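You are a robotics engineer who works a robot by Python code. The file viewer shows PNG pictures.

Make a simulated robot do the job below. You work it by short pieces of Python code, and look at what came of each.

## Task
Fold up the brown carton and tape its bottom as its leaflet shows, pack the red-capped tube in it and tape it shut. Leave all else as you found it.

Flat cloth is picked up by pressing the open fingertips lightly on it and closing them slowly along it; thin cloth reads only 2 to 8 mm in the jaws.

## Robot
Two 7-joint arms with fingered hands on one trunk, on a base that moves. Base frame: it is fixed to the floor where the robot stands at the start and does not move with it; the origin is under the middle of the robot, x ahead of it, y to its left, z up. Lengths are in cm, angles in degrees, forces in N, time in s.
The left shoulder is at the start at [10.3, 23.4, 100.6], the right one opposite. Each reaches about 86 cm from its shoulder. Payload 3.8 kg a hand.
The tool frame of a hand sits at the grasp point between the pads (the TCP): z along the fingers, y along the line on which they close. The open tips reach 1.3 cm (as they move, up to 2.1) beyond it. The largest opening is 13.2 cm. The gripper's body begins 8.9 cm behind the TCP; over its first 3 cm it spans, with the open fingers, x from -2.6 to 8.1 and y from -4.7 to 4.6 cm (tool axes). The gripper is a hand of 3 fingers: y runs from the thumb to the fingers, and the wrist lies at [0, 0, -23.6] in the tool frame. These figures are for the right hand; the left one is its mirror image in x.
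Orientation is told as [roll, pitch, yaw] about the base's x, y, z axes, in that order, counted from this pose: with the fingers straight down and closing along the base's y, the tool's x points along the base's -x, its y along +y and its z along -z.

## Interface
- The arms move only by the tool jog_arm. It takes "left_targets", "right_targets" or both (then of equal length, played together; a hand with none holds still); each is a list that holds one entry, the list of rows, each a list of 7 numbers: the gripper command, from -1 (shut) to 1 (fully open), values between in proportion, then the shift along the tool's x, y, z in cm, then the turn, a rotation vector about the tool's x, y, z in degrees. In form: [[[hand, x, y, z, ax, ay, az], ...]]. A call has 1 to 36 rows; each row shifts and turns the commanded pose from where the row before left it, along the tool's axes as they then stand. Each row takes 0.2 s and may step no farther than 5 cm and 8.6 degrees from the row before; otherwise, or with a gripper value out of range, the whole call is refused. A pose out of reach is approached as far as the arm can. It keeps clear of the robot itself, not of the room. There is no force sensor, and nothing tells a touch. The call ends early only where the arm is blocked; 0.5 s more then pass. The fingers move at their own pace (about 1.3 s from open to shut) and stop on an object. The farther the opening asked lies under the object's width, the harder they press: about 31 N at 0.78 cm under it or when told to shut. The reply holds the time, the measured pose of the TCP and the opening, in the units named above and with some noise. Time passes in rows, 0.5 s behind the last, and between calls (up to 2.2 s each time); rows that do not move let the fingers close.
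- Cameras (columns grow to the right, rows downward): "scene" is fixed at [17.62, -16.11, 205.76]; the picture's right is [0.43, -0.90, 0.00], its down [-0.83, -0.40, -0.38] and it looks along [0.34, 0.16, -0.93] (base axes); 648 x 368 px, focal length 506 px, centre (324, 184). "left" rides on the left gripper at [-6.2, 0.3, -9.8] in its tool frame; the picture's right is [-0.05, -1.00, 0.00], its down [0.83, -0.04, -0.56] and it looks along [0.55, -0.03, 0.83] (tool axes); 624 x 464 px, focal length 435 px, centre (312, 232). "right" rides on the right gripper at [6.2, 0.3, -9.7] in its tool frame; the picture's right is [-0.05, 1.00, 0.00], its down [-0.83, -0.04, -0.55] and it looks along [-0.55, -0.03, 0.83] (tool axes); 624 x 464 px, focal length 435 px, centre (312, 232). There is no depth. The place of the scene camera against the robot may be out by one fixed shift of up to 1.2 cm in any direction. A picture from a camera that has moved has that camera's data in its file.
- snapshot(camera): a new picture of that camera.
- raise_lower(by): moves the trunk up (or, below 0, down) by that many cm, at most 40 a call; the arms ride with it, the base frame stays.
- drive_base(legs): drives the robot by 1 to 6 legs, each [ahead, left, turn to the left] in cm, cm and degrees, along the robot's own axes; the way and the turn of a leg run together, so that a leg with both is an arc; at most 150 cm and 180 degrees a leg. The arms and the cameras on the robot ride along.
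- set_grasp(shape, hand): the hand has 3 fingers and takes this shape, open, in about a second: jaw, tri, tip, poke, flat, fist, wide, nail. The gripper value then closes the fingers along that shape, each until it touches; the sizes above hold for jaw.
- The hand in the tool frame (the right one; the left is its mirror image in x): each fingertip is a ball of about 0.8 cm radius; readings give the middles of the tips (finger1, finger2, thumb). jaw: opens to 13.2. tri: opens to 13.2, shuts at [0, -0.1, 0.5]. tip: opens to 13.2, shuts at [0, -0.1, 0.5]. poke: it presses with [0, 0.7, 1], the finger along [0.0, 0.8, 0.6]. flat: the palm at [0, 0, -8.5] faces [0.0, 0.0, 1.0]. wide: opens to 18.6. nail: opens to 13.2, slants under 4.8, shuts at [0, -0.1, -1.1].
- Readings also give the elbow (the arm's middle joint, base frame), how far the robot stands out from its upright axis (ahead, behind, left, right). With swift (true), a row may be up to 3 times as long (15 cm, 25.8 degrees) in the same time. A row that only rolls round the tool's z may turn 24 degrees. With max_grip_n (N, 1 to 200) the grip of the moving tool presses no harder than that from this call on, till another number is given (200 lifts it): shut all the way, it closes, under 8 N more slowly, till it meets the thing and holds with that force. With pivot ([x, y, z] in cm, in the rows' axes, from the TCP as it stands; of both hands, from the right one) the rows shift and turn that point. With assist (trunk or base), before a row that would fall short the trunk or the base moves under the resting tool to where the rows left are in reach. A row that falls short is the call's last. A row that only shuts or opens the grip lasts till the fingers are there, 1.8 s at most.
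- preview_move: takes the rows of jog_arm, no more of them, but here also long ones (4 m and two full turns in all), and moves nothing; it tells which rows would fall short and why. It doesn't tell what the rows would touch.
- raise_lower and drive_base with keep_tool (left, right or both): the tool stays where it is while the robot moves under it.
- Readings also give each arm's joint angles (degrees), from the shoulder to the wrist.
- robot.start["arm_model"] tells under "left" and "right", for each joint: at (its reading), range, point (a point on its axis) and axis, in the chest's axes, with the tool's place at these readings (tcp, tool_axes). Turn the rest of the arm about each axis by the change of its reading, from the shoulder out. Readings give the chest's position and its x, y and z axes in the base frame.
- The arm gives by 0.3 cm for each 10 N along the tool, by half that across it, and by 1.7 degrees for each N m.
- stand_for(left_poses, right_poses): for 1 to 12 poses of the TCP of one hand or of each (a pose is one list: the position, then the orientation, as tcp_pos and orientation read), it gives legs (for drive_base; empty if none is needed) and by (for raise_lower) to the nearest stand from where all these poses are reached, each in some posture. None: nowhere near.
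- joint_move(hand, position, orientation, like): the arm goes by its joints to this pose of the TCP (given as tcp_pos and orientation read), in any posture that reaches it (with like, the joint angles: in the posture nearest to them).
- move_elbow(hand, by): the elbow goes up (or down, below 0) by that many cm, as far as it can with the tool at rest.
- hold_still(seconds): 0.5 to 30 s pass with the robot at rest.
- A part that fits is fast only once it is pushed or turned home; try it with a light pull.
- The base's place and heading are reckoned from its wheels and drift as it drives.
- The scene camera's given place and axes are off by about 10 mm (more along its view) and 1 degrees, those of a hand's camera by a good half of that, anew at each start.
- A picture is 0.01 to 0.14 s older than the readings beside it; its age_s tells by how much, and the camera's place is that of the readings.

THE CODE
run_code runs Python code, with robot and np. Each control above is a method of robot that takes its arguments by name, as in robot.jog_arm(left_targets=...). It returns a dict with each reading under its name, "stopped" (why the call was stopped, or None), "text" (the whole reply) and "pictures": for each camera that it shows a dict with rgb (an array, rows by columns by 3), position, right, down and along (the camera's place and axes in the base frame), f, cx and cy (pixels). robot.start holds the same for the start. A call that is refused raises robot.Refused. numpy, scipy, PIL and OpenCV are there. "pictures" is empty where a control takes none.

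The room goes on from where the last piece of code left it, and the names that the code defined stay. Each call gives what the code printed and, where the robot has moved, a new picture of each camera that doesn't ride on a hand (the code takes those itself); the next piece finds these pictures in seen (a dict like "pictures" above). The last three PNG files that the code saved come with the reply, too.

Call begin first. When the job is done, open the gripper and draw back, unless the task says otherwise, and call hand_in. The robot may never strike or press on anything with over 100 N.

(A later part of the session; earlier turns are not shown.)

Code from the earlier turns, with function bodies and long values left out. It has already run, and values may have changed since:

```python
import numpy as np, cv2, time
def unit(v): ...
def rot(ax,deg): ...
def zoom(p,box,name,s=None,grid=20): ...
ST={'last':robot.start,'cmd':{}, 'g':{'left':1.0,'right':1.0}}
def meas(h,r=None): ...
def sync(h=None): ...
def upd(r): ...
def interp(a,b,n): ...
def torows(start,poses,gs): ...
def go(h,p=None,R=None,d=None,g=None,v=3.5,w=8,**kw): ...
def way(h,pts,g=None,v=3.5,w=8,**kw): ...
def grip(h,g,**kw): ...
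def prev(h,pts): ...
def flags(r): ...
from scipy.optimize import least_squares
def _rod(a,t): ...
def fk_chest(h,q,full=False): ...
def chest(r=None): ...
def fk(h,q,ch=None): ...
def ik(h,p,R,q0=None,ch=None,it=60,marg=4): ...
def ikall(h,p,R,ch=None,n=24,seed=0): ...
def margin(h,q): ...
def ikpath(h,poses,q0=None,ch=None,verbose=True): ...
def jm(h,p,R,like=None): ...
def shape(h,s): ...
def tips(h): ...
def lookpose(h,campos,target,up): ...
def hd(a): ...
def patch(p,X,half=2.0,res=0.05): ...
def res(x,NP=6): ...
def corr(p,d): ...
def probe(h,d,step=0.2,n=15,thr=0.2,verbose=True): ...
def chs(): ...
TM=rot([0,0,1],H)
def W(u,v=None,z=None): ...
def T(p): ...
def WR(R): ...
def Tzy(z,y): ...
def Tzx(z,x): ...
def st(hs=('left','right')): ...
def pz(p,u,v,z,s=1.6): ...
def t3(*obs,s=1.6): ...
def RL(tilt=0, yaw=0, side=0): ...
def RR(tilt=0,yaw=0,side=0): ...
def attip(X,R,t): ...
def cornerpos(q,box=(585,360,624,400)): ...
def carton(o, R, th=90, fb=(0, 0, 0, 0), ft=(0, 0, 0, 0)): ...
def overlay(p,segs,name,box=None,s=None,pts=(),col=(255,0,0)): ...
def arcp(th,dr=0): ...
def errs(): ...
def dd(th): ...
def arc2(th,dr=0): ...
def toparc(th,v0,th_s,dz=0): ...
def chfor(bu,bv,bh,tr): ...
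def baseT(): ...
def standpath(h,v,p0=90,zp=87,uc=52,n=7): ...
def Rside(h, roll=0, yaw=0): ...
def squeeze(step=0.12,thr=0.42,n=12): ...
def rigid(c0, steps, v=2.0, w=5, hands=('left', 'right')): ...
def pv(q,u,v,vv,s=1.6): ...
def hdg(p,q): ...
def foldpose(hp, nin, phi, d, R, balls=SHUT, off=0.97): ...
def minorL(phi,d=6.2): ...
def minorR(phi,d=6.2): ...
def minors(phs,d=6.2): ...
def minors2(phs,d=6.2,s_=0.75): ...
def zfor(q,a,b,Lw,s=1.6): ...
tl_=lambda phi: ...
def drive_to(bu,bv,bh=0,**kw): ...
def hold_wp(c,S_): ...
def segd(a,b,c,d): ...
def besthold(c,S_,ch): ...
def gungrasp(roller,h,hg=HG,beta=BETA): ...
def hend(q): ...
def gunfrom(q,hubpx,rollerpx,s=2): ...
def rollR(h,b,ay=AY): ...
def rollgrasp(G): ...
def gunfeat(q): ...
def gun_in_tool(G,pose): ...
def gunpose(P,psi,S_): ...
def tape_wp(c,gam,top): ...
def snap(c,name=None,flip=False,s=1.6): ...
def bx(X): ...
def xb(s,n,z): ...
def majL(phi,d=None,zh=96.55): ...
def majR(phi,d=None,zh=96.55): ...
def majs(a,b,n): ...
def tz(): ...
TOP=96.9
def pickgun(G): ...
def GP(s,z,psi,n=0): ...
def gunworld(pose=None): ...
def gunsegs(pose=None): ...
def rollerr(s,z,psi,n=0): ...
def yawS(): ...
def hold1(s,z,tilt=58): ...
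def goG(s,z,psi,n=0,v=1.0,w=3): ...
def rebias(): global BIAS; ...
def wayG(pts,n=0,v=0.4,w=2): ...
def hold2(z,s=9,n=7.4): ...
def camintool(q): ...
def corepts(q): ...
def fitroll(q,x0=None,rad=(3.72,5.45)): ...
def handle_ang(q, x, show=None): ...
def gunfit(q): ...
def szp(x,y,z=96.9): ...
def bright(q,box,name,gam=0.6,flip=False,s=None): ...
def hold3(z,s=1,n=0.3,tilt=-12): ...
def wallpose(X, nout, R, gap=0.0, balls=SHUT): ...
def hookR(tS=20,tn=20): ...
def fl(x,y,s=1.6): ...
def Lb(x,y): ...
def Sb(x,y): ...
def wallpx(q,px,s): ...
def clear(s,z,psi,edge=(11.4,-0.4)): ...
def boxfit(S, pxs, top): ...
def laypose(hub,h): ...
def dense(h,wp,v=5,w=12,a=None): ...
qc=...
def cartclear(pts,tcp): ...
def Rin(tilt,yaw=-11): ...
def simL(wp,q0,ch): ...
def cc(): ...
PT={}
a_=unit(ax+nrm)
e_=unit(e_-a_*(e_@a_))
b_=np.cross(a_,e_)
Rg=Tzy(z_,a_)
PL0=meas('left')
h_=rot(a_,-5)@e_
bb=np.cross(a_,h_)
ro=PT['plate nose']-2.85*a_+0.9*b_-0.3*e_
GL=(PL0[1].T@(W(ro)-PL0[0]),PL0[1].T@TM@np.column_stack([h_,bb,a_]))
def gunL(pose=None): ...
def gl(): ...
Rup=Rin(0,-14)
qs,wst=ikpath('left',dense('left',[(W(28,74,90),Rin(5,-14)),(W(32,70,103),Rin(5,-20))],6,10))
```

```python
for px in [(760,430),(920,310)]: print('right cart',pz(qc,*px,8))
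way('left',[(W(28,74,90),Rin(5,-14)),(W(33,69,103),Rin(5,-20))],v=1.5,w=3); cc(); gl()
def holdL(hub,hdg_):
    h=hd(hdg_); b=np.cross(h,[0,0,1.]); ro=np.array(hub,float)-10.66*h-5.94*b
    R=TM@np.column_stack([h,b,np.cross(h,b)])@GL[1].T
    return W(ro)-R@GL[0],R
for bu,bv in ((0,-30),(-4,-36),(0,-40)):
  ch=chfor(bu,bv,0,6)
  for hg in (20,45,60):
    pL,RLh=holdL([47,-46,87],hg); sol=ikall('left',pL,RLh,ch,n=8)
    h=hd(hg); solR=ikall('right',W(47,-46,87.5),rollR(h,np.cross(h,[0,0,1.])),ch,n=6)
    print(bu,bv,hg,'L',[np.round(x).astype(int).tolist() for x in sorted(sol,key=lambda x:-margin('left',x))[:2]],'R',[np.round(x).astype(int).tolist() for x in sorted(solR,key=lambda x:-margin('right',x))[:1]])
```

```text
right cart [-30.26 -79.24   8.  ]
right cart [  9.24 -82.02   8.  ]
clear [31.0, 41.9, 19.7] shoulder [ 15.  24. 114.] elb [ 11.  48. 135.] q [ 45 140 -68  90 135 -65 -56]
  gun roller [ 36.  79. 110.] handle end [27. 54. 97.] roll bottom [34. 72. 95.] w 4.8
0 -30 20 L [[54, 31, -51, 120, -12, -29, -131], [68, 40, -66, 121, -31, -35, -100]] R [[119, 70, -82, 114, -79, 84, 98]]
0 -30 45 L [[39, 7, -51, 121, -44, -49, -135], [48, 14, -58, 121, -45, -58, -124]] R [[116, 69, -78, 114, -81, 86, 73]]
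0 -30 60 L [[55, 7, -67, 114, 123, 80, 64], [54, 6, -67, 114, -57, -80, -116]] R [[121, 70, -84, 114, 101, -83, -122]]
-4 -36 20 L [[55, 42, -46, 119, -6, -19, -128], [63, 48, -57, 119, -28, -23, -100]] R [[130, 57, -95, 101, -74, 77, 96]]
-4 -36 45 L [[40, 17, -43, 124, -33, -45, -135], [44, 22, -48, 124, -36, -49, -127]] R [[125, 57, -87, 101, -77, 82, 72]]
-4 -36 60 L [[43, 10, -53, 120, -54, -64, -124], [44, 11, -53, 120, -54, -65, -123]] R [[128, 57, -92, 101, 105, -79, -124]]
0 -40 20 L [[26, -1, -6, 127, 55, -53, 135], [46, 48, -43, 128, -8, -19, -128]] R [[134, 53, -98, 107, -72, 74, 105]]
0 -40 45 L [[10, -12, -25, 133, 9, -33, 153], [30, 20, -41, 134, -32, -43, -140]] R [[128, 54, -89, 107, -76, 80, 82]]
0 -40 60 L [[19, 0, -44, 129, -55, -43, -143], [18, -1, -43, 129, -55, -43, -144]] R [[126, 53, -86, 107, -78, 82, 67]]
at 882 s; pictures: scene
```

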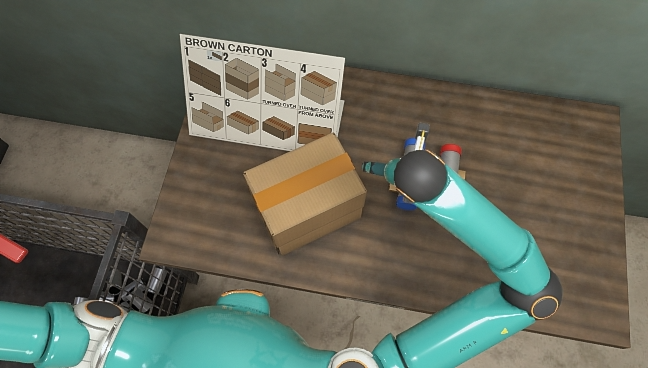

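```python
def gunpts(o,M):
    # sample points with radii
    P=[(o+M@[h,3.2,0],1.9) for h in (18,21,24,27,29.5)]+[(o+M@[10.66,5.94,0],6.1),(o,2.9),(o+M@[4,2,0],3.2)]
    return P
def ptseg(X,a,b):
    t=np.clip((X-a)@(b-a)/((b-a)@(b-a)),0,1); return np.linalg.norm(X-a-t*(b-a))
def armsegs(h,q,ch=None,hand=True):
    P,R,pts=fk(h,q,ch); pts=T(pts); P=T(P); R=TM.T@R; sg=-1 if h=='left' else 1
    S_=[(pts[1],pts[3],6.0),(pts[3],pts[5],5.5)]
    if hand: S_+=[(pts[5],P-R[:,2]*5,5.5),(P-R[:,2]*5,P,3.5),(P-R[:,2]*10,P-R[:,2]*10+sg*R[:,0]*7,2.5)]
    return S_
def gunarm(o,M,segs): return min(ptseg(X,a,b)-r-rr for X,rr in gunpts(o,M) for a,b,r in segs)
def boxd(X,top=None):
    b=bx(X); d=np.maximum(np.abs(b[:2])-[12.4,9.0],0); return np.linalg.norm([*d,max(b[2]-(top or TOP),0)])
ch=chfor(-3,-36,0,8)
pH,RH=holdL([47,-46,87],25)
qT,e,an=ik('left',pH+[0,0,20],RH,[60,45,-55,119,-20,-25,-110],ch); print(qT,e)
chA=chest(); qA,e,an=ik('left',W(58,38,114),Rin(10,-70),None,chA); print(qA,e)
for t in np.linspace(0,1,9):
    q_=qA+(qT-qA)*t; P,R,pts=fk('left',q_,chfor(-3,-36,0,13)); o,M=gunL((P,R))
    print(np.round(q_).astype(int),np.round(T(P)),'z',T(R[:,2]),'y',T(R[:,1]),'own arm %.1f'%gunarm(o,M,armsegs('left',q_,chfor(-3,-36,0,13),False)),'box %.1f'%min(boxd(X)-r for X,r in gunpts(o,M)))
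```

```text
[  85.1    54.25  -52.47  135.33    6.27  -48.48 -108.61] 0.0013465240970057834
[ -6.96 140.96  29.21  86.74 129.78 -79.49 -51.35] 0.010942663475583031
[ -7 141  29  87 130 -79 -51] [ 45.   2. 114.] z [ 0.17  0.06 -0.98] y [ 0.34 -0.94  0.  ] own arm 12.5 box 8.8
[  5 130  19  93 114 -76 -59] [ 45.  10. 113.] z [ 0.31  0.16 -0.94] y [ 0.26 -0.96 -0.08] own arm 12.5 box 9.5
[ 16 119   9  99  99 -72 -66] [ 46.  15. 110.] z [ 0.42  0.22 -0.88] y [ 0.12 -0.98 -0.18] own arm 12.5 box 8.8
[ 28 108  -1 105  83 -68 -73] [ 48.  15. 106.] z [ 0.54  0.22 -0.81] y [-0.07 -0.95 -0.3 ] own arm 12.5 box 4.9
[ 39  98 -12 111  68 -64 -80] [ 52.  10. 104.] z [ 0.68  0.15 -0.72] y [-0.28 -0.85 -0.44] own arm 12.5 box 0.8
[ 51  87 -22 117  53 -60 -87] [ 57.   0. 104.] z [ 0.82  0.01 -0.57] y [-0.43 -0.66 -0.62] own arm 12.5 box -1.9
[ 62  76 -32 123  37 -56 -94] [ 58. -13. 108.] z [ 0.9  -0.22 -0.37] y [-0.43 -0.39 -0.81] own arm 12.5 box 0.1
[  74   65  -42  129   22  -52 -101] [ 54. -28. 113.] z [ 0.86 -0.49 -0.14] y [-0.23 -0.13 -0.97] own arm 12.5 box 11.1
[  85   54  -52  135    6  -48 -109] [ 44. -42. 119.] z [ 0.65 -0.76  0.09] y [ 0.15  0.   -0.99] own arm 12.5 box 28.1
at 882 s; pictures: none, as the robot has not moved
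```

```python
way('left',[(W(45,56,110),Rin(8,-45)),(W(57,38,114),Rin(10,-70))],v=2,w=4); cc(); gl()
go('right',W(55,-35,122),RR(30,0),v=3)
drive_to(-3,-36,0); gl(); st()
pH,RH=holdL([47,-46,87],25)
wp=[(W(52,-18,115),rot([0,0,1],0)@interp(ST['cmd']['left'],(pH,RH),2)[0][1]),(pH+W(3,3,18),RH),(pH+W(0,0,4),RH)]
P=dense('left',wp,7,12); qs,wst=ikpath('left',P); print(wst)
segR=armsegs('right',ST['last']['right_joint angles'])
for (p,R),q_ in zip(P,qs):
    o,M=gunL((p,R)); print('R arm %.1f box %.1f  arm-box %.1f'%(gunarm(o,M,segR),min(boxd(X)-r for X,r in gunpts(o,M)),min(boxd(X)-r for a,b,r in armsegs('left',q_) for X in np.linspace(a,b,8))),end=' | ')
```

```text
clear [30.9, 49.5, 28.6] shoulder [ 13.  25. 114.] elb [ 25.  45. 136.] q [ -9 138  34  88 126 -82 -49]
  gun roller [ 67.  42. 122.] handle end [ 43.  33. 106.] roll bottom [ 60.  39. 106.] w 4.76
base [ -2.5 -35.7   0.5] None {}
  gun roller [ 54.   6. 122.] handle end [ 31.  -3. 106.] roll bottom [ 48.   4. 106.] w 4.76
L T [ 45.09   2.43 114.  ] z [ 0.16  0.06 -0.99] y [ 0.35 -0.94  0.  ] w 4.76 | err [0. 0. 0.] 0.0 | q [ -7 138  33  88 127 -82 -49] elb [ 13.   9. 136.]
R T [ 43.19 -70.66 121.96] z [ 0.5   0.01 -0.87] y [ 0.01 -1.   -0.  ] w 13.06 | err [0. 0. 0.] 0.0 | q [102  98 -38 110 -79 101 -48] elb [ 14. -88. 125.]
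[ -6 137  37  96 119 -77 -47] 0.0 0.0 elb [  9.  12. 135.]
[ -6 137  41 104 111 -72 -45] 0.0 0.0 elb [  9.  12. 135.]
[ -7 137  44 110 103 -68 -44] 0.0 0.0 elb [ 10.  12. 136.]
[ -8 138  47 115  93 -63 -41] 0.0 0.0 elb [ 10.  12. 136.]
[-11 139  50 120  82 -59 -39] 0.0 0.0 elb [ 11.  11. 136.]
[-14 141  52 123  70 -57 -36] 0.0 0.0 elb [ 12.  11. 136.]
[-19 142  55 126  57 -55 -34] 0.0 0.0 elb [ 14.  11. 135.]
[-27 143  59 130  41 -56 -31] 0.0 0.0 elb [ 16.  11. 134.]
[-42 143  69 132  25 -60 -34] 0.0 0.0 elb [ 18.  13. 130.]
[-62 143  83 132  11 -59 -44] 0.3 0.7 elb [ 19.  14. 125.]
[-62 143  78 131  -3 -50 -43] 1.2 2.9 elb [ 19.  14. 124.]
[-62 143  74 128 -16 -41 -42] 2.6 5.1 elb [ 19.  14. 124.]
[-62 143  72 126 -28 -33 -41] 4.4 7.0 elb [ 19.  15. 124.]
[-62 143  72 124 -40 -26 -39] 6.6 8.3 elb [ 19.  15. 124.]
[-62 143  67 125 -44 -27 -37] 8.8 11.5 elb [ 19.  15. 124.]
[-62 143  64 127 -46 -27 -36] 11.2 14.8 elb [ 19.  15. 124.]
[-62 143  60 128 -48 -26 -36] 13.8 18.1 elb [ 19.  15. 124.]
(np.float64(13.791363480928242), np.float64(18.053946526906923))
R arm 56.2 box 9.5  arm-box 13.7 | R arm 57.2 box 8.8  arm-box 13.9 | R arm 55.4 box 6.6  arm-box 14.0 | R arm 51.0 box 4.5  arm-box 14.2 | R arm 46.5 box 2.9  arm-box 14.4 | R arm 42.3 box 2.5  arm-box 14.7 | R arm 38.3 box 3.2  arm-box 15.0 | R arm 34.5 box 2.8  arm-box 14.1 | R arm 31.4 box 2.8  arm-box 13.5 | R arm 29.0 box 3.1  arm-box 13.5 | R arm 27.5 box 3.9  arm-box 12.5 | R arm 26.8 box 7.0  arm-box 12.0 | R arm 25.6 box 11.2  arm-box 12.1 | R arm 23.7 box 15.6  arm-box 12.9 | R arm 25.3 box 14.4  arm-box 11.4 | R arm 27.6 box 14.6  arm-box 10.4 | R arm 30.3 box 15.2  arm-box 9.9 |
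at 892 s; pictures: scene
```

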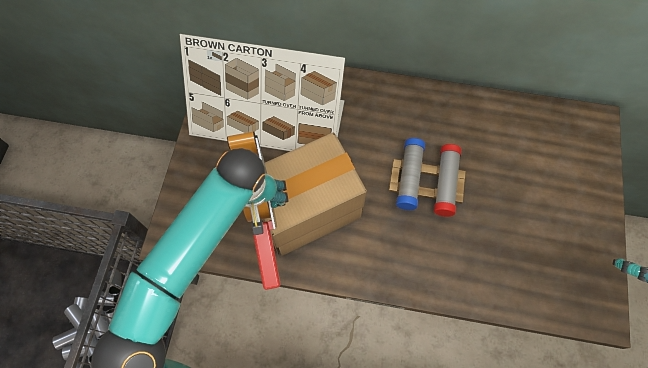

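```python
p0,R0_=W(52,-8,118),Rin(25,-80)
q_,e,an=ik('left',p0,R0_); print(q_,e)
for i in range(10):
    g=q_.copy(); g[0]+=14; g[2]-=14
    q_,e,an=ik('left',p0,R0_,g); print(np.round(q_).astype(int),round(e,1),np.round(T(fk('left',q_)[2][3])))
print(robot.preview_move(left_targets=[torows(ST['cmd']['left'],wp,[-1]*3)])['text'])
```

```text
[-26.18 143.    66.39  86.81 109.9  -79.8  -41.35] 0.011609873901961998
[-26 143  67  87 110 -80 -41] 0.0 [ 18.   7. 134.]
[-26 143  67  87 110 -80 -41] 0.0 [ 18.   7. 134.]
[-26 143  67  87 110 -80 -41] 0.0 [ 18.   7. 134.]
[-26 143  67  87 110 -80 -41] 0.0 [ 18.   7. 134.]
[-26 143  67  87 110 -80 -41] 0.0 [ 18.   7. 134.]
[-26 143  67  87 110 -80 -41] 0.0 [ 18.   7. 134.]
[-26 143  67  87 110 -80 -41] 0.0 [ 18.   7. 134.]
[-26 143  67  87 110 -80 -41] 0.0 [ 18.   7. 134.]
[-26 143  67  87 110 -80 -41] 0.0 [ 18.   7. 134.]
[-26 143  67  87 110 -80 -41] 0.0 [ 18.   7. 134.]
left hand would fall short: row 2, 3 (row 2: joint 1, 2 at its end (1 is at the shoulder); short by 10.8 cm and 36.0 degrees; another posture of the arm reaches the last pose; with assist the robot looks for a place from which the rows are in reach)
left fingertips at the last pose, as now bent (base frame): [[57.8, -27.8, 87.4], [56.4, -29.8, 87.5], [57.1, -28.8, 93.9]]
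at 892 s; pictures: scene
```

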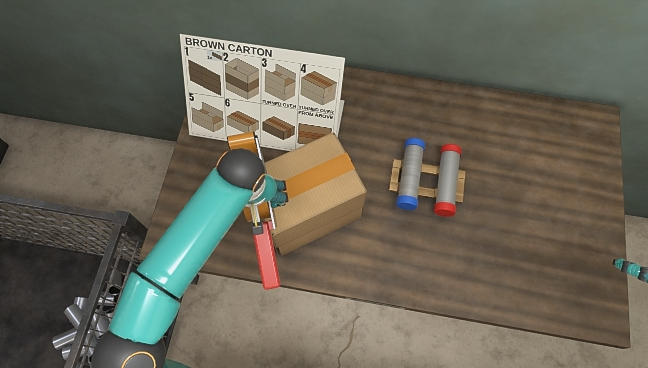

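```python
def selfmotion(h,q0,p,R,sg,n=14,step=12,ch=None):
    q_=np.array(q0,float); prev_=None; out=[]
    for i in range(n):
        P,Q,pts,axs=fk_chest(h,q_,True); J=np.vstack([np.cross(axs,P-pts).T/20,axs.T]); v=np.linalg.svd(J)[2][-1]
        v=v*np.sign(v[0])*sg if prev_ is None else v*np.sign(v@prev_); prev_=v
        q_,e,an=ik(h,p,R,q_+v*step,ch,it=9); out.append(q_); print(np.round(q_).astype(int),round(e,1),np.round(T(fk(h,q_,ch)[2][3])))
    return out
o1=selfmotion('left',ST['last']['left_joint angles'],*ST['cmd']['left'],1,n=16,step=16)
```

```text
[ -1 143  22  89 133 -78 -53] 0.0 [ 12.   7. 137.]
[ -1 143  22  89 134 -77 -53] 0.0 [ 12.   7. 137.]
[ -1 143  22  89 134 -77 -53] 0.0 [ 12.   7. 137.]
[ -1 143  22  89 134 -77 -53] 0.0 [ 12.   7. 137.]
[ -1 143  22  89 134 -77 -53] 0.0 [ 12.   7. 137.]
[ -1 143  22  89 134 -77 -53] 0.0 [ 12.   7. 137.]
[ -1 143  22  89 134 -77 -53] 0.0 [ 12.   7. 137.]
[ -1 143  22  89 134 -77 -53] 0.0 [ 12.   7. 137.]
[ -1 143  22  89 134 -77 -53] 0.0 [ 12.   7. 137.]
[ -1 143  22  89 134 -77 -53] 0.0 [ 12.   7. 137.]
[ -1 143  22  89 134 -77 -53] 0.0 [ 12.   7. 137.]
[ -1 143  22  89 134 -77 -53] 0.0 [ 12.   7. 137.]
[ -1 143  22  89 134 -77 -53] 0.0 [ 12.   7. 137.]
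[ -1 143  22  89 134 -77 -53] 0.0 [ 12.   7. 137.]
[ -1 143  22  89 134 -77 -53] 0.0 [ 12.   7. 137.]
[ -1 143  22  89 134 -77 -53] 0.0 [ 12.   7. 137.]
at 892 s; pictures: none, as the robot has not moved
```

```python
o1=selfmotion('left',ST['last']['left_joint angles'],*ST['cmd']['left'],-1,n=22,step=18)
print([np.round(x).astype(int).tolist() for x in ikall('left',*ST['cmd']['left'],n=16)])
```

```text
[-15 134  46  88 121 -87 -46] 0.0 [ 13.  11. 133.]
[-24 131  59  87 116 -91 -44] 0.0 [ 14.  12. 132.]
[-34 130  73  87 111 -95 -42] 0.0 [ 15.  12. 130.]
[-45 129  86  87 107 -98 -41] 0.0 [ 15.  13. 128.]
[ -55  129  100   87  103 -102  -40] 0.0 [ 16.  13. 127.]
[ -62  130  108   87  101 -104  -40] 0.0 [ 16.  13. 126.]
[ -62  130  108   87  101 -104  -40] 0.0 [ 16.  13. 126.]
[ -62  130  108   87  101 -104  -40] 0.0 [ 16.  13. 126.]
[ -62  130  108   87  101 -104  -40] 0.0 [ 16.  13. 126.]
[ -62  130  108   87  101 -104  -40] 0.0 [ 16.  13. 126.]
[ -62  130  108   87  101 -104  -40] 0.0 [ 16.  13. 126.]
[ -62  130  108   87  101 -104  -40] 0.0 [ 16.  13. 126.]
[ -62  130  108   87  101 -104  -40] 0.0 [ 16.  13. 126.]
[ -62  130  108   87  101 -104  -40] 0.0 [ 16.  13. 126.]
[ -62  130  108   87  101 -104  -40] 0.0 [ 16.  13. 126.]
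[ -62  130  108   87  101 -104  -40] 0.0 [ 16.  13. 126.]
[ -62  130  108   87  101 -104  -40] 0.0 [ 16.  13. 126.]
[ -62  130  108   87  101 -104  -40] 0.0 [ 16.  13. 126.]
[ -62  130  108   87  101 -104  -40] 0.0 [ 16.  13. 126.]
[ -62  130  108   87  101 -104  -40] 0.0 [ 16.  13. 126.]
[ -62  130  108   87  101 -104  -40] 0.0 [ 16.  13. 126.]
[ -62  130  108   87  101 -104  -40] 0.0 [ 16.  13. 126.]
[[101, 88, -48, 97, 99, -111, -35], [126, 92, -83, 97, -75, 100, 143], [128, 0, 85, 97, 81, 109, 37], [100, 88, -47, 97, 98, -111, -35], [129, 0, 86, 97, -99, -108, -143], [101, 88, -48, 97, 99, -110, -35], [101, 88, -48, 97, 99, -110, -35], [-46, 129, 88, 87, 107, -99, -41], [150, 4, 113, 97, 63, 85, 44], [128, 0, 84, 97, 82, 109, 37]]
at 892 s; pictures: none, as the robot has not moved
```

```python
Rm=interp(ST['cmd']['left'],(pH,RH),3)[0][1]; print(T(Rm[:,2]),T(Rm[:,1]))
pS=W(50,-10,124)
qs,wst=ikpath('left',dense('left',[(pS,Rm)],7,12)); qS=qs[-1]
for pT,RT in ((pS,Rm),(W(54,-25,122),Rm),(W(54,-30,120),interp(ST['cmd']['left'],(pH,RH),2)[0][1])):
    qT,e,an=ik('left',pT,RT,[90,85,-45,110,70,-80,-60]); print('target',np.round(qT),round(e,1))
    for t in np.linspace(0,1,7)[1:-1]:
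        q_=qS+(qT-qS)*t; P,R,pts=fk('left',q_); o,M=gunL((P,R))
        print('   ',np.round(T(P)),'z',T(R[:,2]),'low %.0f'%min(X[2]-r for X,r in gunpts(o,M)),'box %.1f'%min(boxd(X)-r for X,r in gunpts(o,M)))
```

```text
[ 0.71  0.11 -0.7 ] [-0.19 -0.92 -0.34]
[ -6 137  38  93 120 -80 -49] 0.0 0.0 elb [  9.  12. 136.]
[ -5 138  43  97 115 -78 -50] 0.0 0.0 elb [  9.  12. 136.]
[ -5 138  47 100 109 -75 -51] 0.0 0.0 elb [  9.  11. 136.]
[ -5 138  51 103 104 -73 -53] 0.0 0.0 elb [  9.  11. 136.]
[ -5 139  54 106  98 -69 -55] 0.0 0.0 elb [  9.  11. 137.]
target [ 112.   78.  -45.  114.   77. -102.  -54.] 0.0
    [ 47.   1. 128.] z [ 0.73  0.22 -0.64] low 111 box 15.2
    [ 45.   7. 127.] z [ 0.72  0.24 -0.65] low 110 box 16.2
    [ 46.   9. 124.] z [ 0.71  0.18 -0.68] low 107 box 14.0
    [ 48.   5. 122.] z [ 0.69  0.11 -0.72] low 105 box 10.2
    [ 50.  -2. 122.] z [ 0.68  0.07 -0.73] low 105 box 8.7
target [ 120.   53.  -56.  103.   67. -105.  -42.] 0.0
    [ 48.   4. 127.] z [ 0.73  0.21 -0.65] low 110 box 14.8
    [ 47.  11. 124.] z [ 0.71  0.19 -0.68] low 107 box 13.1
    [ 50.   9. 119.] z [ 0.67  0.07 -0.74] low 102 box 7.0
    [ 54.  -0. 116.] z [ 0.63 -0.03 -0.78] low 100 box 3.4
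    [ 56. -13. 118.] z [ 0.62 -0.02 -0.79] low 102 box 6.2
target [114.  52. -58. 117.  50. -97. -51.] 0.0
    [ 48.   3. 126.] z [ 0.74  0.23 -0.63] low 110 box 14.3
    [ 48.  10. 123.] z [ 0.74  0.23 -0.63] low 105 box 12.8
    [ 51.   8. 117.] z [ 0.73  0.15 -0.67] low 100 box 6.2
    [ 55.  -2. 115.] z [ 0.74  0.05 -0.67] low 98 box 1.0
    [ 57. -16. 116.] z [ 0.79 -0.01 -0.62] low 100 box 2.8
at 892 s; pictures: none, as the robot has not moved
```

```python
pS=W(50,-10,125)
go('left',pS,Rm,v=1.5,w=4); gl()
qT,e,an=ik('left',pS,Rm,[110,80,-45,110,77,-100,-55]); print(qT,e)
try: jm('left',pS,Rm,qT)
except robot.Refused as ex: print('refused',ex)
st(['left']); gl(); qh=snap('left','b')
wp=[(W(50,-30,118),interp(ST['cmd']['left'],(pH,RH),2)[0][1]),(pH+W(3,0,18),RH),(pH+W(0,0,4),RH)]
P=dense('left',wp,7,12); qs,wst=ikpath('left',P); print(wst)
for (p,R),q_ in zip(P,qs):
    o,M=gunL((p,R)); print('%.0f %.0f %.0f'%(gunarm(o,M,segR),min(boxd(X)-r for X,r in gunpts(o,M)),min(boxd(X)-r for a,b,r in armsegs('left',q_) for X in np.linspace(a,b,8))),end=' | ')
```

```text
gun roller [ 53. -15. 136.] handle end [ 42.  -3. 111.] roll bottom [ 54. -10. 119.] w 4.76
[ 115.64   79.02  -48.85  112.44   78.51 -101.28  -53.99] 0.003862730372381348
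refused it found no way there; nothing moved
L T [ 49.84 -10.01 124.94] z [ 0.71  0.11 -0.7 ] y [-0.19 -0.92 -0.34] w 4.76 | err [-0.16 -0.01 -0.06] 0.4 | q [ -1 141  50 104 101 -68 -57] elb [ 11.   7. 138.]
  gun roller [ 53. -15. 136.] handle end [ 42.  -3. 111.] roll bottom [ 54. -10. 119.] w 4.76
[ -4 141  53 113  91 -63 -52] 0.0 0.0 elb [ 10.  10. 137.]
[ -7 142  56 120  79 -59 -46] 0.0 0.0 elb [ 11.  10. 137.]
[-18 143  66 124  64 -60 -42] 0.0 0.0 elb [ 14.  10. 136.]
[-41 143  86 128  49 -66 -46] 0.4 0.6 elb [ 18.  12. 131.]
[-45 143  85 131  36 -59 -47] 1.4 3.8 elb [ 18.  13. 130.]
[-62 143 100 135  20 -64 -55] 5.7 5.3 elb [ 19.  14. 125.]
[-62 143  86 131   6 -46 -52] 2.9 6.4 elb [ 20.  14. 125.]
[-62 143  81 129  -8 -37 -50] 4.4 7.8 elb [ 20.  14. 124.]
[-62 143  77 126 -22 -30 -47] 6.4 9.0 elb [ 19.  14. 124.]
[-62 143  74 124 -35 -24 -43] 8.8 9.9 elb [ 19.  15. 124.]
[-62 143  69 126 -40 -25 -40] 10.2 12.4 elb [ 19.  15. 124.]
[-62 143  65 127 -45 -26 -37] 11.9 15.1 elb [ 19.  15. 124.]
[-62 143  60 128 -48 -26 -36] 13.8 18.0 elb [ 19.  15. 124.]
(np.float64(13.78427200651198), np.float64(18.045638876135673))
44 11 23 | 39 10 22 | 34 9 22 | 29 9 21 | 25 9 21 | 23 8 23 | 22 9 17 | 22 11 15 | 22 14 14 | 21 18 14 | 24 16 12 | 27 15 11 | 30 15 10 |
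at 895 s; pictures: scene, b.png
```

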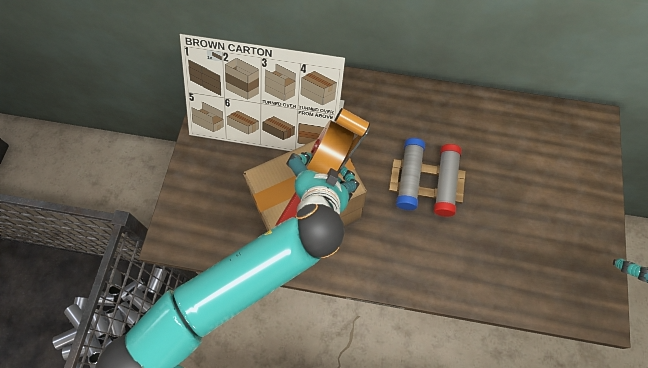

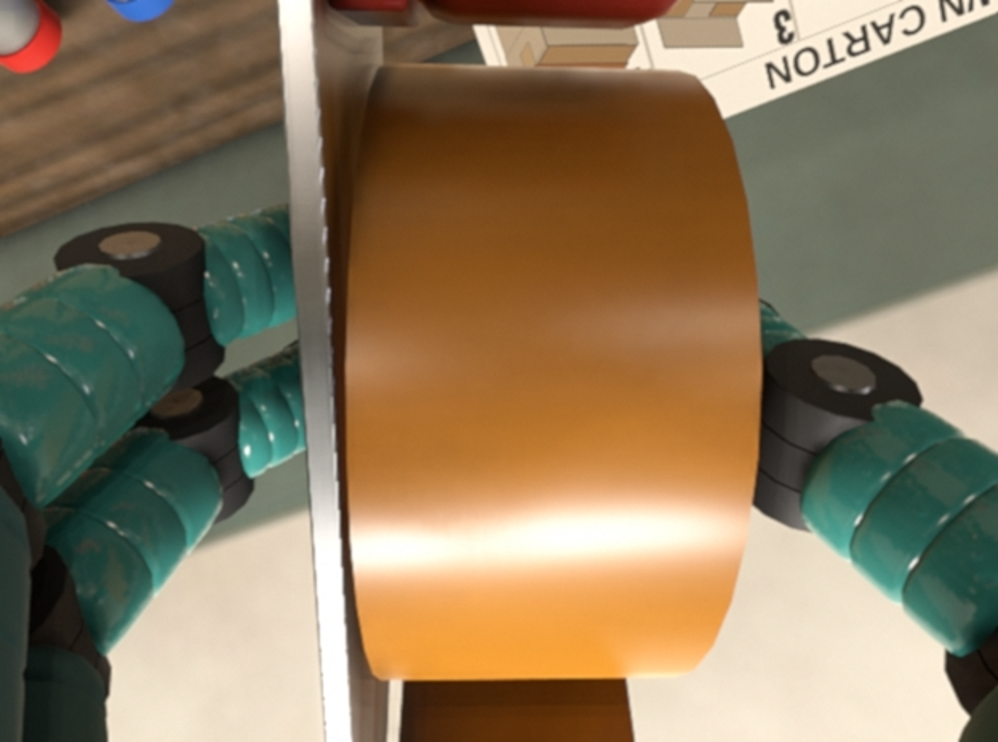

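```python
qS=np.array(ST['last']['left_joint angles'])
for qM in ([75,105,-15,108,88,-88,-55],[60,110,0,108,90,-85,-55]):
    qM=np.array(qM,float); pM,RM,_=fk('left',qM); print(T(pM),T(RM[:,2]))
    for t in np.linspace(0,1,5)[1:]:
        q_=qS+(qM-qS)*t; P,R,pts=fk('left',q_); o,M=gunL((P,R))
        print('   ',np.round(T(P)),'low %.0f'%min(X[2]-r for X,r in gunpts(o,M)),'box %.1f'%min(boxd(X)-r for X,r in gunpts(o,M)))
    try:
        jm('left',pM,RM,qM); break
    except robot.Refused as ex: print('refused',ex)
st(['left']); gl()
```

```text
[ 46.58   7.62 124.46] [ 0.7   0.13 -0.7 ]
    [ 47.   0. 129.] low 113 box 16.5
    [ 45.   7. 129.] low 112 box 17.9
    [ 45.  10. 127.] low 110 box 16.4
    [ 47.   8. 124.] low 108 box 13.3
refused it found no way there; nothing moved
[ 45.29   8.36 126.48] [ 0.73  0.16 -0.66]
    [ 48.  -2. 129.] low 112 box 15.9
    [ 46.   5. 130.] low 113 box 17.6
    [ 45.   8. 128.] low 111 box 17.3
    [ 45.   8. 126.] low 109 box 15.3
L T [ 45.29   8.36 126.53] z [ 0.73  0.16 -0.66] y [ 0.13 -0.99 -0.09] w 4.75 | err [0. 0. 0.] 0.0 | q [ 53 114   4 108  93 -80 -55] elb [  5.  17. 127.]
  gun roller [ 48.   8. 139.] handle end [ 38.   9. 111.] roll bottom [ 49.   9. 121.] w 4.75
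at 898 s; pictures: scene
```

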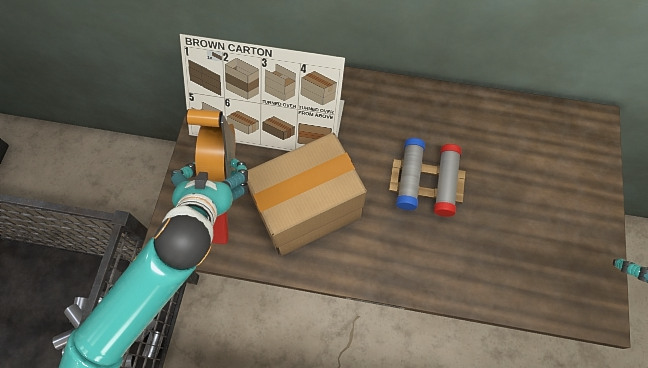

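```python
R2_=interp(ST['cmd']['left'],(pH,RH),3)
wp=[(W(52,-8,120),R2_[0][1]),(W(51,-30,116),R2_[1][1]),(pH+W(3,0,18),RH),(pH+W(0,0,4),RH)]
P=dense('left',wp,7,12); qs,wst=ikpath('left',P); print(wst)
for (p,R),q_ in zip(P,qs):
    o,M=gunL((p,R)); print('%.0f %.0f %.0f'%(gunarm(o,M,segR),min(boxd(X)-r for X,r in gunpts(o,M)),min(boxd(X)-r for a,b,r in armsegs('left',q_) for X in np.linspace(a,b,8))),end=' | ')
r=prev('left',wp)
```

```text
[ 56 111   0 117  85 -76 -53] 0.0 0.1 elb [  2.  19. 126.]
[ 65 103  -9 125  73 -75 -52] 0.0 0.0 elb [  5.  20. 123.]
[ 68  96 -14 130  61 -75 -53] 0.0 0.0 elb [  8.  21. 120.]
[ 69  89 -20 133  50 -73 -56] 0.0 0.0 elb [ 11.  21. 118.]
[ 73  82 -26 138  39 -75 -59] 0.0 0.0 elb [ 15.  21. 116.]
[ 68  63 -21 140  28 -81 -74] 0.0 0.1 elb [ 21.  18. 108.]
[ 66  50 -23 140  18 -81 -88] 0.0 0.0 elb [ 24.  14. 102.]
[ 68  47 -31 138  12 -75 -93] 0.0 0.0 elb [ 26.  12. 102.]
[ 65  47 -37 136   6 -64 -98] 0.0 0.0 elb [ 25.  12. 100.]
[  64   47  -43  133    2  -53 -102] 0.0 0.0 elb [ 24.  12. 100.]
[  65   47  -48  128   -2  -43 -107] 0.0 0.0 elb [ 25.  12. 100.]
[  67   46  -54  122   -5  -34 -111] 0.0 0.0 elb [ 26.  11. 100.]
[  60   43  -55  120  -13  -31 -110] 0.0 0.0 elb [23. 10. 96.]
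[  53   40  -55  117  -21  -27 -110] 0.0 0.0 elb [21.  9. 93.]
[  45   37  -54  113  -30  -21 -109] 0.0 0.0 elb [18.  8. 90.]
(np.float64(0.03503200068773327), np.float64(0.0698417900111466))
64 12 24 | 60 9 23 | 55 8 21 | 50 7 19 | 43 7 18 | 37 7 17 | 31 8 12 | 26 9 10 | 24 10 11 | 24 11 11 | 22 14 10 | 21 18 9 | 24 16 10 | 27 15 13 | 30 15 13 | left hand would fall short: row 3, 4 (row 3: joint 1, 2 at its end (1 is at the shoulder); short by 15.7 cm and 38.0 degrees; another posture of the arm reaches the last pose; with assist the robot looks for a place from which the rows are in reach)
left fingertips at the last pose, as now bent (base frame): [[57.9, -27.9, 87.6], [56.6, -29.9, 87.6], [57.2, -28.8, 94.0]]
at 898 s; pictures: scene
```

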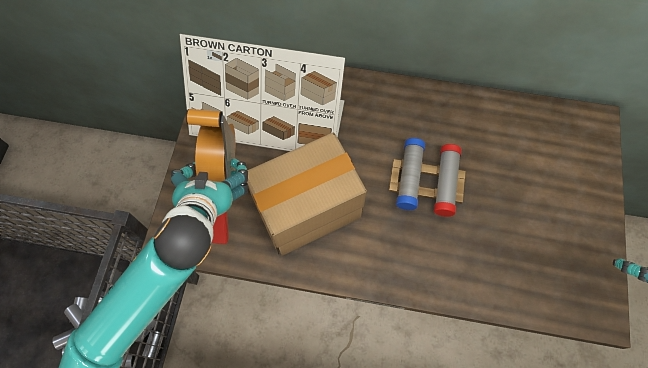

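```python
r=upd(robot.move_elbow(hand='left',by=-8)); sync('left'); st(['left']); gl()
r=prev('left',wp)
```

```text
L T [ 45.32   8.41 126.52] z [ 0.73  0.16 -0.66] y [ 0.13 -0.99 -0.09] w 4.75 | err [0. 0. 0.] 0.0 | q [ 44 112  14 107  91 -83 -55] elb [  6.  18. 127.]
  gun roller [ 48.   8. 139.] handle end [ 38.   9. 111.] roll bottom [ 49.   9. 121.] w 4.75
left hand would fall short: row 3, 4 (row 3: joint 1, 2 at its end (1 is at the shoulder); short by 15.7 cm and 38.0 degrees; another posture of the arm reaches the last pose; with assist the robot looks for a place from which the rows are in reach)
left fingertips at the last pose, as now bent (base frame): [[57.8, -28.0, 87.6], [56.5, -30.0, 87.6], [57.1, -28.9, 94.0]]
at 899 s; pictures: scene
```

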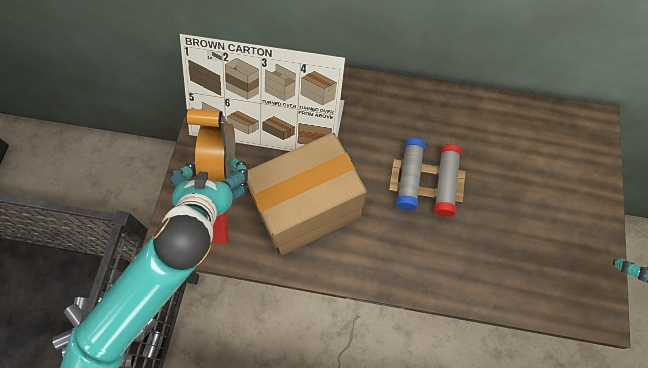

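```python
qS=np.array(ST['last']['left_joint angles'])
for qM in ([95,80,-35,118,62,-82,-65],[85,90,-25,115,70,-80,-60],[75,98,-15,112,78,-80,-58]):
    qM=np.array(qM,float); pM,RM,_=fk('left',qM); print(T(pM),T(RM[:,2]),T(RM[:,1])); lo=99
    for t in np.linspace(0,1,5)[1:]:
        q_=qS+(qM-qS)*t; P,R,pts=fk('left',q_); o,M=gunL((P,R)); bd=min(boxd(X)-r for X,r in gunpts(o,M)); lo=min(lo,bd)
        print('   ',np.round(T(P)),'low %.0f'%min(X[2]-r for X,r in gunpts(o,M)),'box %.1f'%bd)
    if lo<6: continue
    try:
        jm('left',pM,RM,qM); break
    except robot.Refused as ex: print('refused',ex)
st(['left']); gl()
r=prev('left',wp[1:])
```

```text
[ 55.36 -11.06 124.3 ] [ 0.89 -0.05 -0.46] [-0.28 -0.85 -0.45]
    [ 48.   7. 124.] low 107 box 12.2
    [ 51.   4. 123.] low 105 box 9.1
    [ 54.  -3. 123.] low 106 box 8.7
    [ 55. -11. 124.] low 108 box 10.9
L T [ 55.39 -11.16 124.28] z [ 0.88 -0.05 -0.46] y [-0.28 -0.85 -0.44] w 4.76 | err [0. 0. 0.] 0.0 | q [ 96  80 -36 118  62 -82 -64] elb [ 22.  14. 121.]
  gun roller [ 54. -17. 136.] handle end [ 54.  -2. 109.] roll bottom [ 59. -12. 120.] w 4.76
every row is in reach
left fingertips at the last pose, as now bent (base frame): [[57.6, -27.7, 87.5], [56.3, -29.7, 87.5], [56.9, -28.7, 93.9]]
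at 901 s; pictures: scene
```

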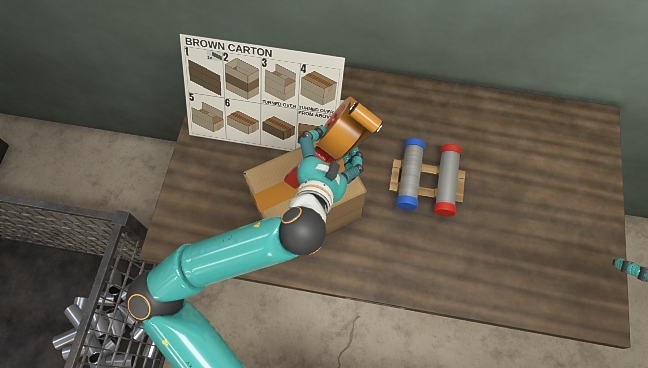

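```python
pH,RH=holdL([46,-49,88.5],35)
wp=[(W(52,-30,120),interp(ST['cmd']['left'],(pH,RH),2)[0][1]),(pH+W(3,0,22),RH),(pH+W(0,0,8),RH),(pH,RH)]
P=dense('left',wp,7,12); qs,wst=ikpath('left',P,verbose=False); print(wst,np.round(qs[-1]))
for (p,R),q_ in zip(P,qs):
    o,M=gunL((p,R)); print('%.0f %.0f %.0f'%(gunarm(o,M,segR),min(boxd(X)-r for X,r in gunpts(o,M)),min(boxd(X)-r for a,b,r in armsegs('left',q_) for X in np.linspace(a,b,8))),end=' | ')
r=prev('left',wp)
if 'every row' in r['text']:
    for w_ in wp:
        if not go('left',*w_,v=2,w=4): break
        gl(); print('   elb',np.round(T(ST['last']['left_elbow'])))
st(); S=snap('scene'); zoom(S,(300,130,560,340),'a.png',grid=20)
```

```text
(np.float64(0.0018914145697992797), np.float64(0.003173043271528272)) [ 69.  35. -88. 112. -47. -59. -75.]
42 11 23 | 36 11 22 | 30 12 22 | 25 12 20 | 22 13 17 | 19 14 15 | 18 17 13 | 16 20 12 | 18 17 9 | 21 16 7 | 24 15 7 | 27 15 7 | 30 15 8 | every row is in reach
left fingertips at the last pose, as now bent (base frame): [[56.7, -30.9, 85.0], [55.7, -33.0, 85.0], [56.1, -31.9, 91.4]]
  gun roller [ 44. -37. 127.] handle end [ 60. -18. 111.] roll bottom [ 54. -33. 116.] w 4.76
   elb [ 30.   6. 117.]
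  gun roller [ 37. -50. 110.] handle end [ 63. -36. 110.] roll bottom [ 49. -49. 105.] w 4.75
   elb [ 34.  -0. 112.]
  gun roller [ 34. -50.  96.] handle end [ 60. -36.  96.] roll bottom [ 46. -49.  91.] w 4.75
   elb [ 31.  -1. 101.]
  gun roller [ 34. -50.  88.] handle end [ 60. -36.  88.] roll bottom [ 46. -49.  83.] w 4.75
   elb [29. -1. 97.]
L T [ 45.47 -45.06  88.11] z [ 0.77 -0.63 -0.01] y [-0.01  0.   -1.  ] w 4.75 | err [-0.24  0.25 -0.05] 0.2 | q [ 70  35 -89 112 -47 -59 -75] elb [29. -1. 97.]
R T [ 43.2  -70.64 121.97] z [ 0.5   0.01 -0.87] y [ 0.01 -1.   -0.  ] w 13.06 | err [0.01 0.02 0.01] 0.1 | q [102  98 -38 110 -79 101 -48] elb [ 14. -88. 125.]
at 910 s; pictures: scene, a.png
```

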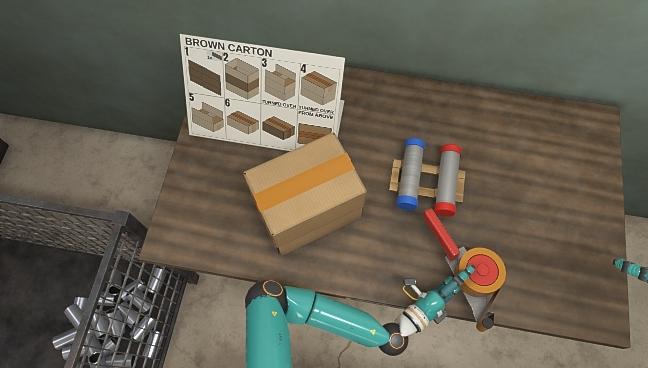

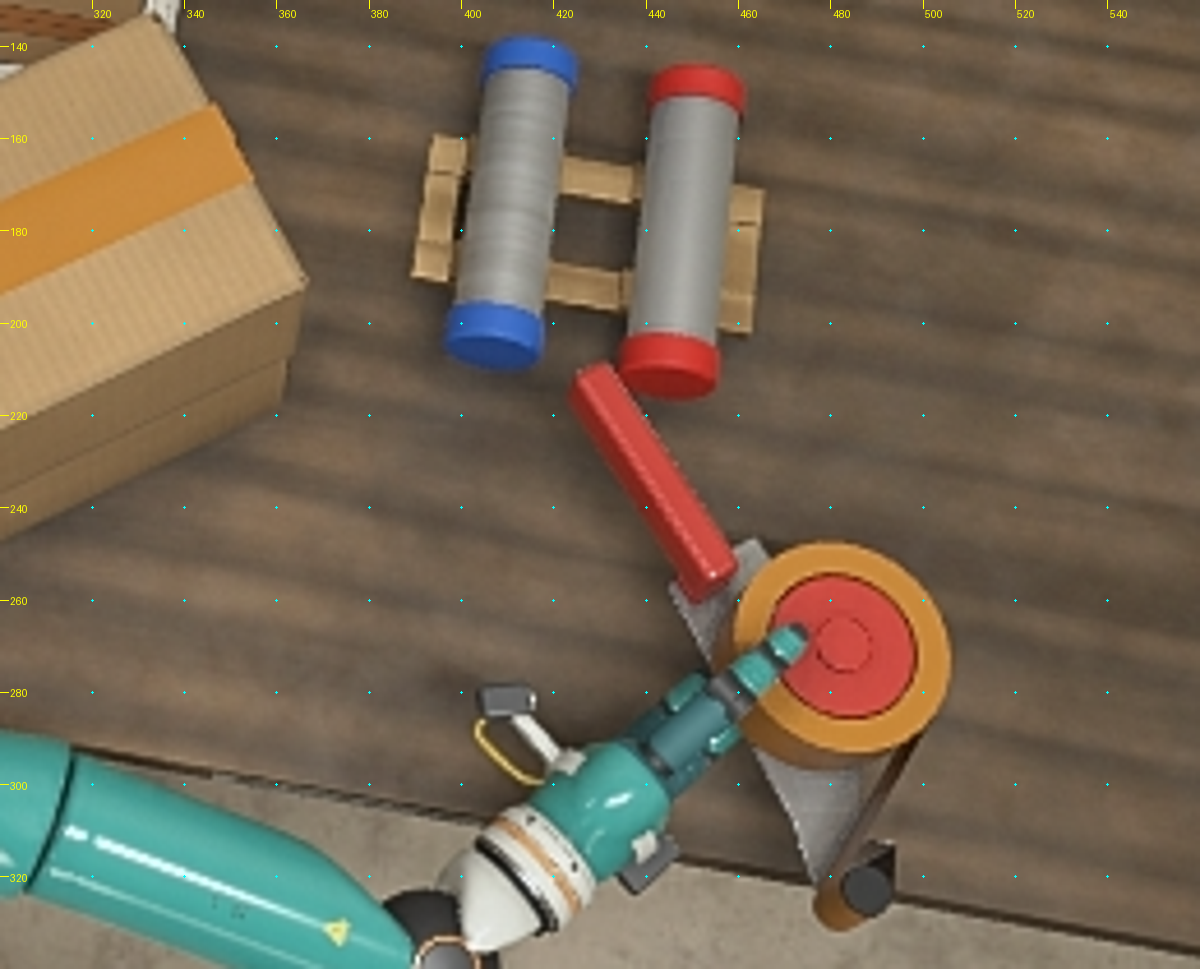

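```python
o,M=gunL(); hubE=o+M@[10.66,5.94,0]; print('hub est',hubE,'scene',pz(S,481.5,268.5,hubE[2]+2.6,1),'h',M[:,0])
hh=unit(M[:,0]*[1,1,0]); Rr=rollR(hh,np.cross(hh,[0,0,1.]),38)
wp=[(W(46,-58,112),Rr),(W(hubE+[0,0,13]),Rr)]
qs,wst=ikpath('right',dense('right',wp,7,15)); 
way('right',wp,v=3,w=7,g=1); st()
qr=snap('right','a')
```

```text
hub est [ 45.75 -48.75  88.45] scene [ 45.61 -48.23  91.05] h [0.82 0.57 0.  ]
[107  93 -43 111 -81 105 -30] 0.0 0.0 elb [ 39. -80. 126.]
[112  89 -51 110 -81 108 -13] 0.0 0.0 elb [ 41. -78. 126.]
[117  85 -59 108 -80 108   2] 0.0 0.0 elb [ 42. -76. 127.]
[121  81 -66 105 -77 108  17] 0.0 0.0 elb [ 43. -74. 128.]
[124  78 -72 101 -73 106  30] 0.0 0.0 elb [ 44. -72. 129.]
[126  75 -78  98 -69 103  43] 0.0 0.0 elb [ 45. -71. 129.]
[126  73 -82  95 -65 100  55] 0.0 0.0 elb [ 45. -70. 129.]
[125  70 -84  98 -66  94  59] 0.0 0.0 elb [ 46. -68. 129.]
[124  66 -86 101 -68  89  64] 0.0 0.0 elb [ 48. -66. 128.]
[122  61 -88 101 -70  85  68] 0.0 0.0 elb [ 49. -64. 127.]
L T [ 45.5  -45.07  88.12] z [ 0.77 -0.63 -0.01] y [-0.    0.01 -1.  ] w 4.75 | err [-0.21  0.24 -0.04] 0.3 | q [ 70  35 -89 112 -47 -59 -75] elb [28. -2. 97.]
R T [ 45.65 -48.92 101.63] z [ 0. -0. -1.] y [-1.    0.06 -0.  ] w 13.06 | err [-0.1  -0.17  0.18] 0.1 | q [114  61 -78 102 -75  91  70] elb [ 31. -75. 124.]
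at 914 s; pictures: scene, a.png
```

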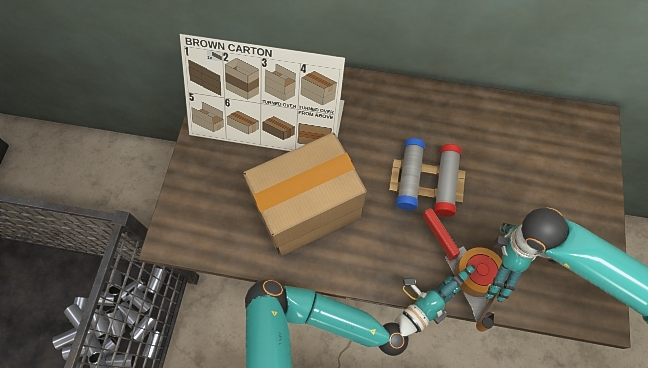

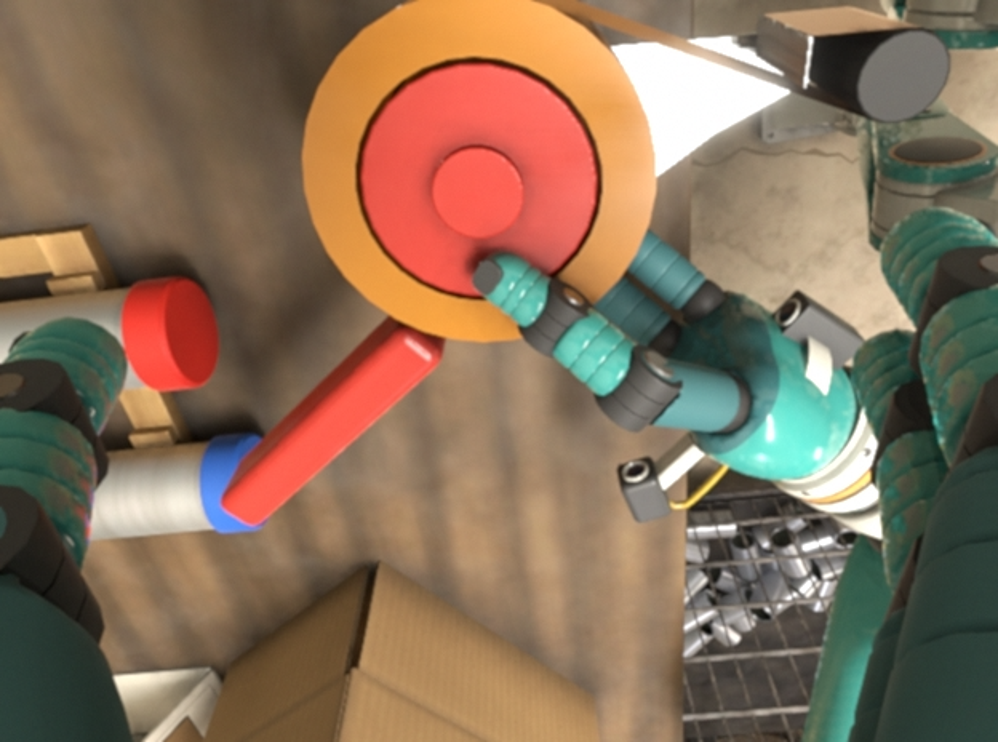

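```python
def fitcirc(q,sets,x0,s=1.6):
    def res(x):
        out=[]
        for P,r in sets:
            for p in P: out.append(np.linalg.norm(pz(q,*p,x[2],s)[:2]-x[:2])-r)
        return out
    r=least_squares(res,x0); return r.x,np.abs(r.fun).max()
c_,e=fitcirc(qr,[([(303,160),(656,178),(480,342),(360,35),(612,52),(335,265),(400,322)],5.45),([(357,175),(602,178),(480,57),(465,299),(390,258)],3.72)],[45,-48,91]); print(c_,e)
print('roller',pz(qr,903/1,75,c_[2]),'handle',pz(qr,245,510,c_[2]-1.2),pz(qr,418,350,c_[2]-1.2))
hub=np.array([c_[0],c_[1],c_[2]-2.45])
pgR=W(hub)-Rr@[0,0,0.45]-[0,0,0.3]
r=prev('right',[(pgR+[0,0,6],Rr),(pgR,Rr)])
```

```text
[ 46.3  -47.95  90.83] 0.092713576292899
roller [ 33.98 -49.81  90.83] handle [ 58.61 -34.56  89.63] [ 49.52 -41.77  89.63]
every row is in reach
right fingertips at the last pose, as now bent (base frame): [[50.2, -37.0, 88.0], [49.7, -34.7, 87.9], [64.5, -32.8, 88.2]]
at 914 s; pictures: scene
```

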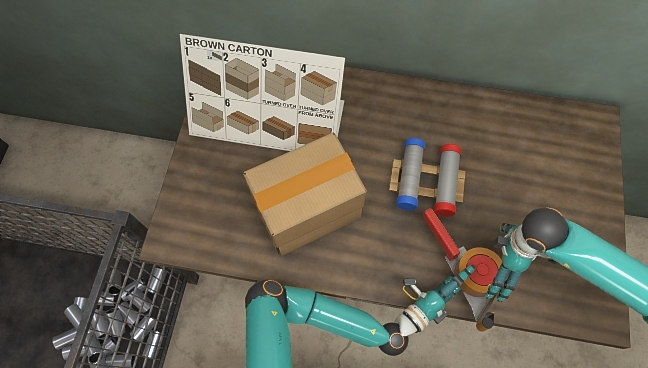

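```python
pgR=W(hub)-Rr@[0,0,0.45]
go('right',pgR+[0,0,5],Rr,v=1.5); e=meas('right')[0]-ST['cmd']['right'][0]; errs()
go('right',pgR-e*[1,1,0]+[0,0,1.5],Rr,v=0.7); errs()
go('right',pgR-e*[1,1,0]-[0,0,0.1],Rr,v=0.5); errs()
print(np.linalg.norm((T(tips('right'))-hub)[:,:2],axis=1),T(tips('right'))[:,2])
qr=snap('right','a'); ql=snap('left','b')
```

```text
Lerr [-0.2   0.25 -0.05] Rerr [ 0.02 -0.07 -0.09] [-0.12, -3.22, 0.35] [[1.22, 7.32, 0.38], [-1.22, 7.45, 0.56], [0.0, -7.56, 0.45]]
Lerr [-0.21  0.24 -0.05] Rerr [0.03 0.06 0.04] [-0.12, -3.22, 0.35] [[1.22, 7.32, 0.38], [-1.22, 7.45, 0.56], [0.0, -7.56, 0.45]]
Lerr [-0.21  0.24 -0.05] Rerr [-0.09 -0.11  0.01] [-0.12, -3.22, 0.35] [[1.22, 7.32, 0.38], [-1.22, 7.45, 0.56], [0.0, -7.56, 0.45]]
[7.53 7.64 7.46] [88.33 88.15 88.32]
at 919 s; pictures: scene, a.png, b.png
```

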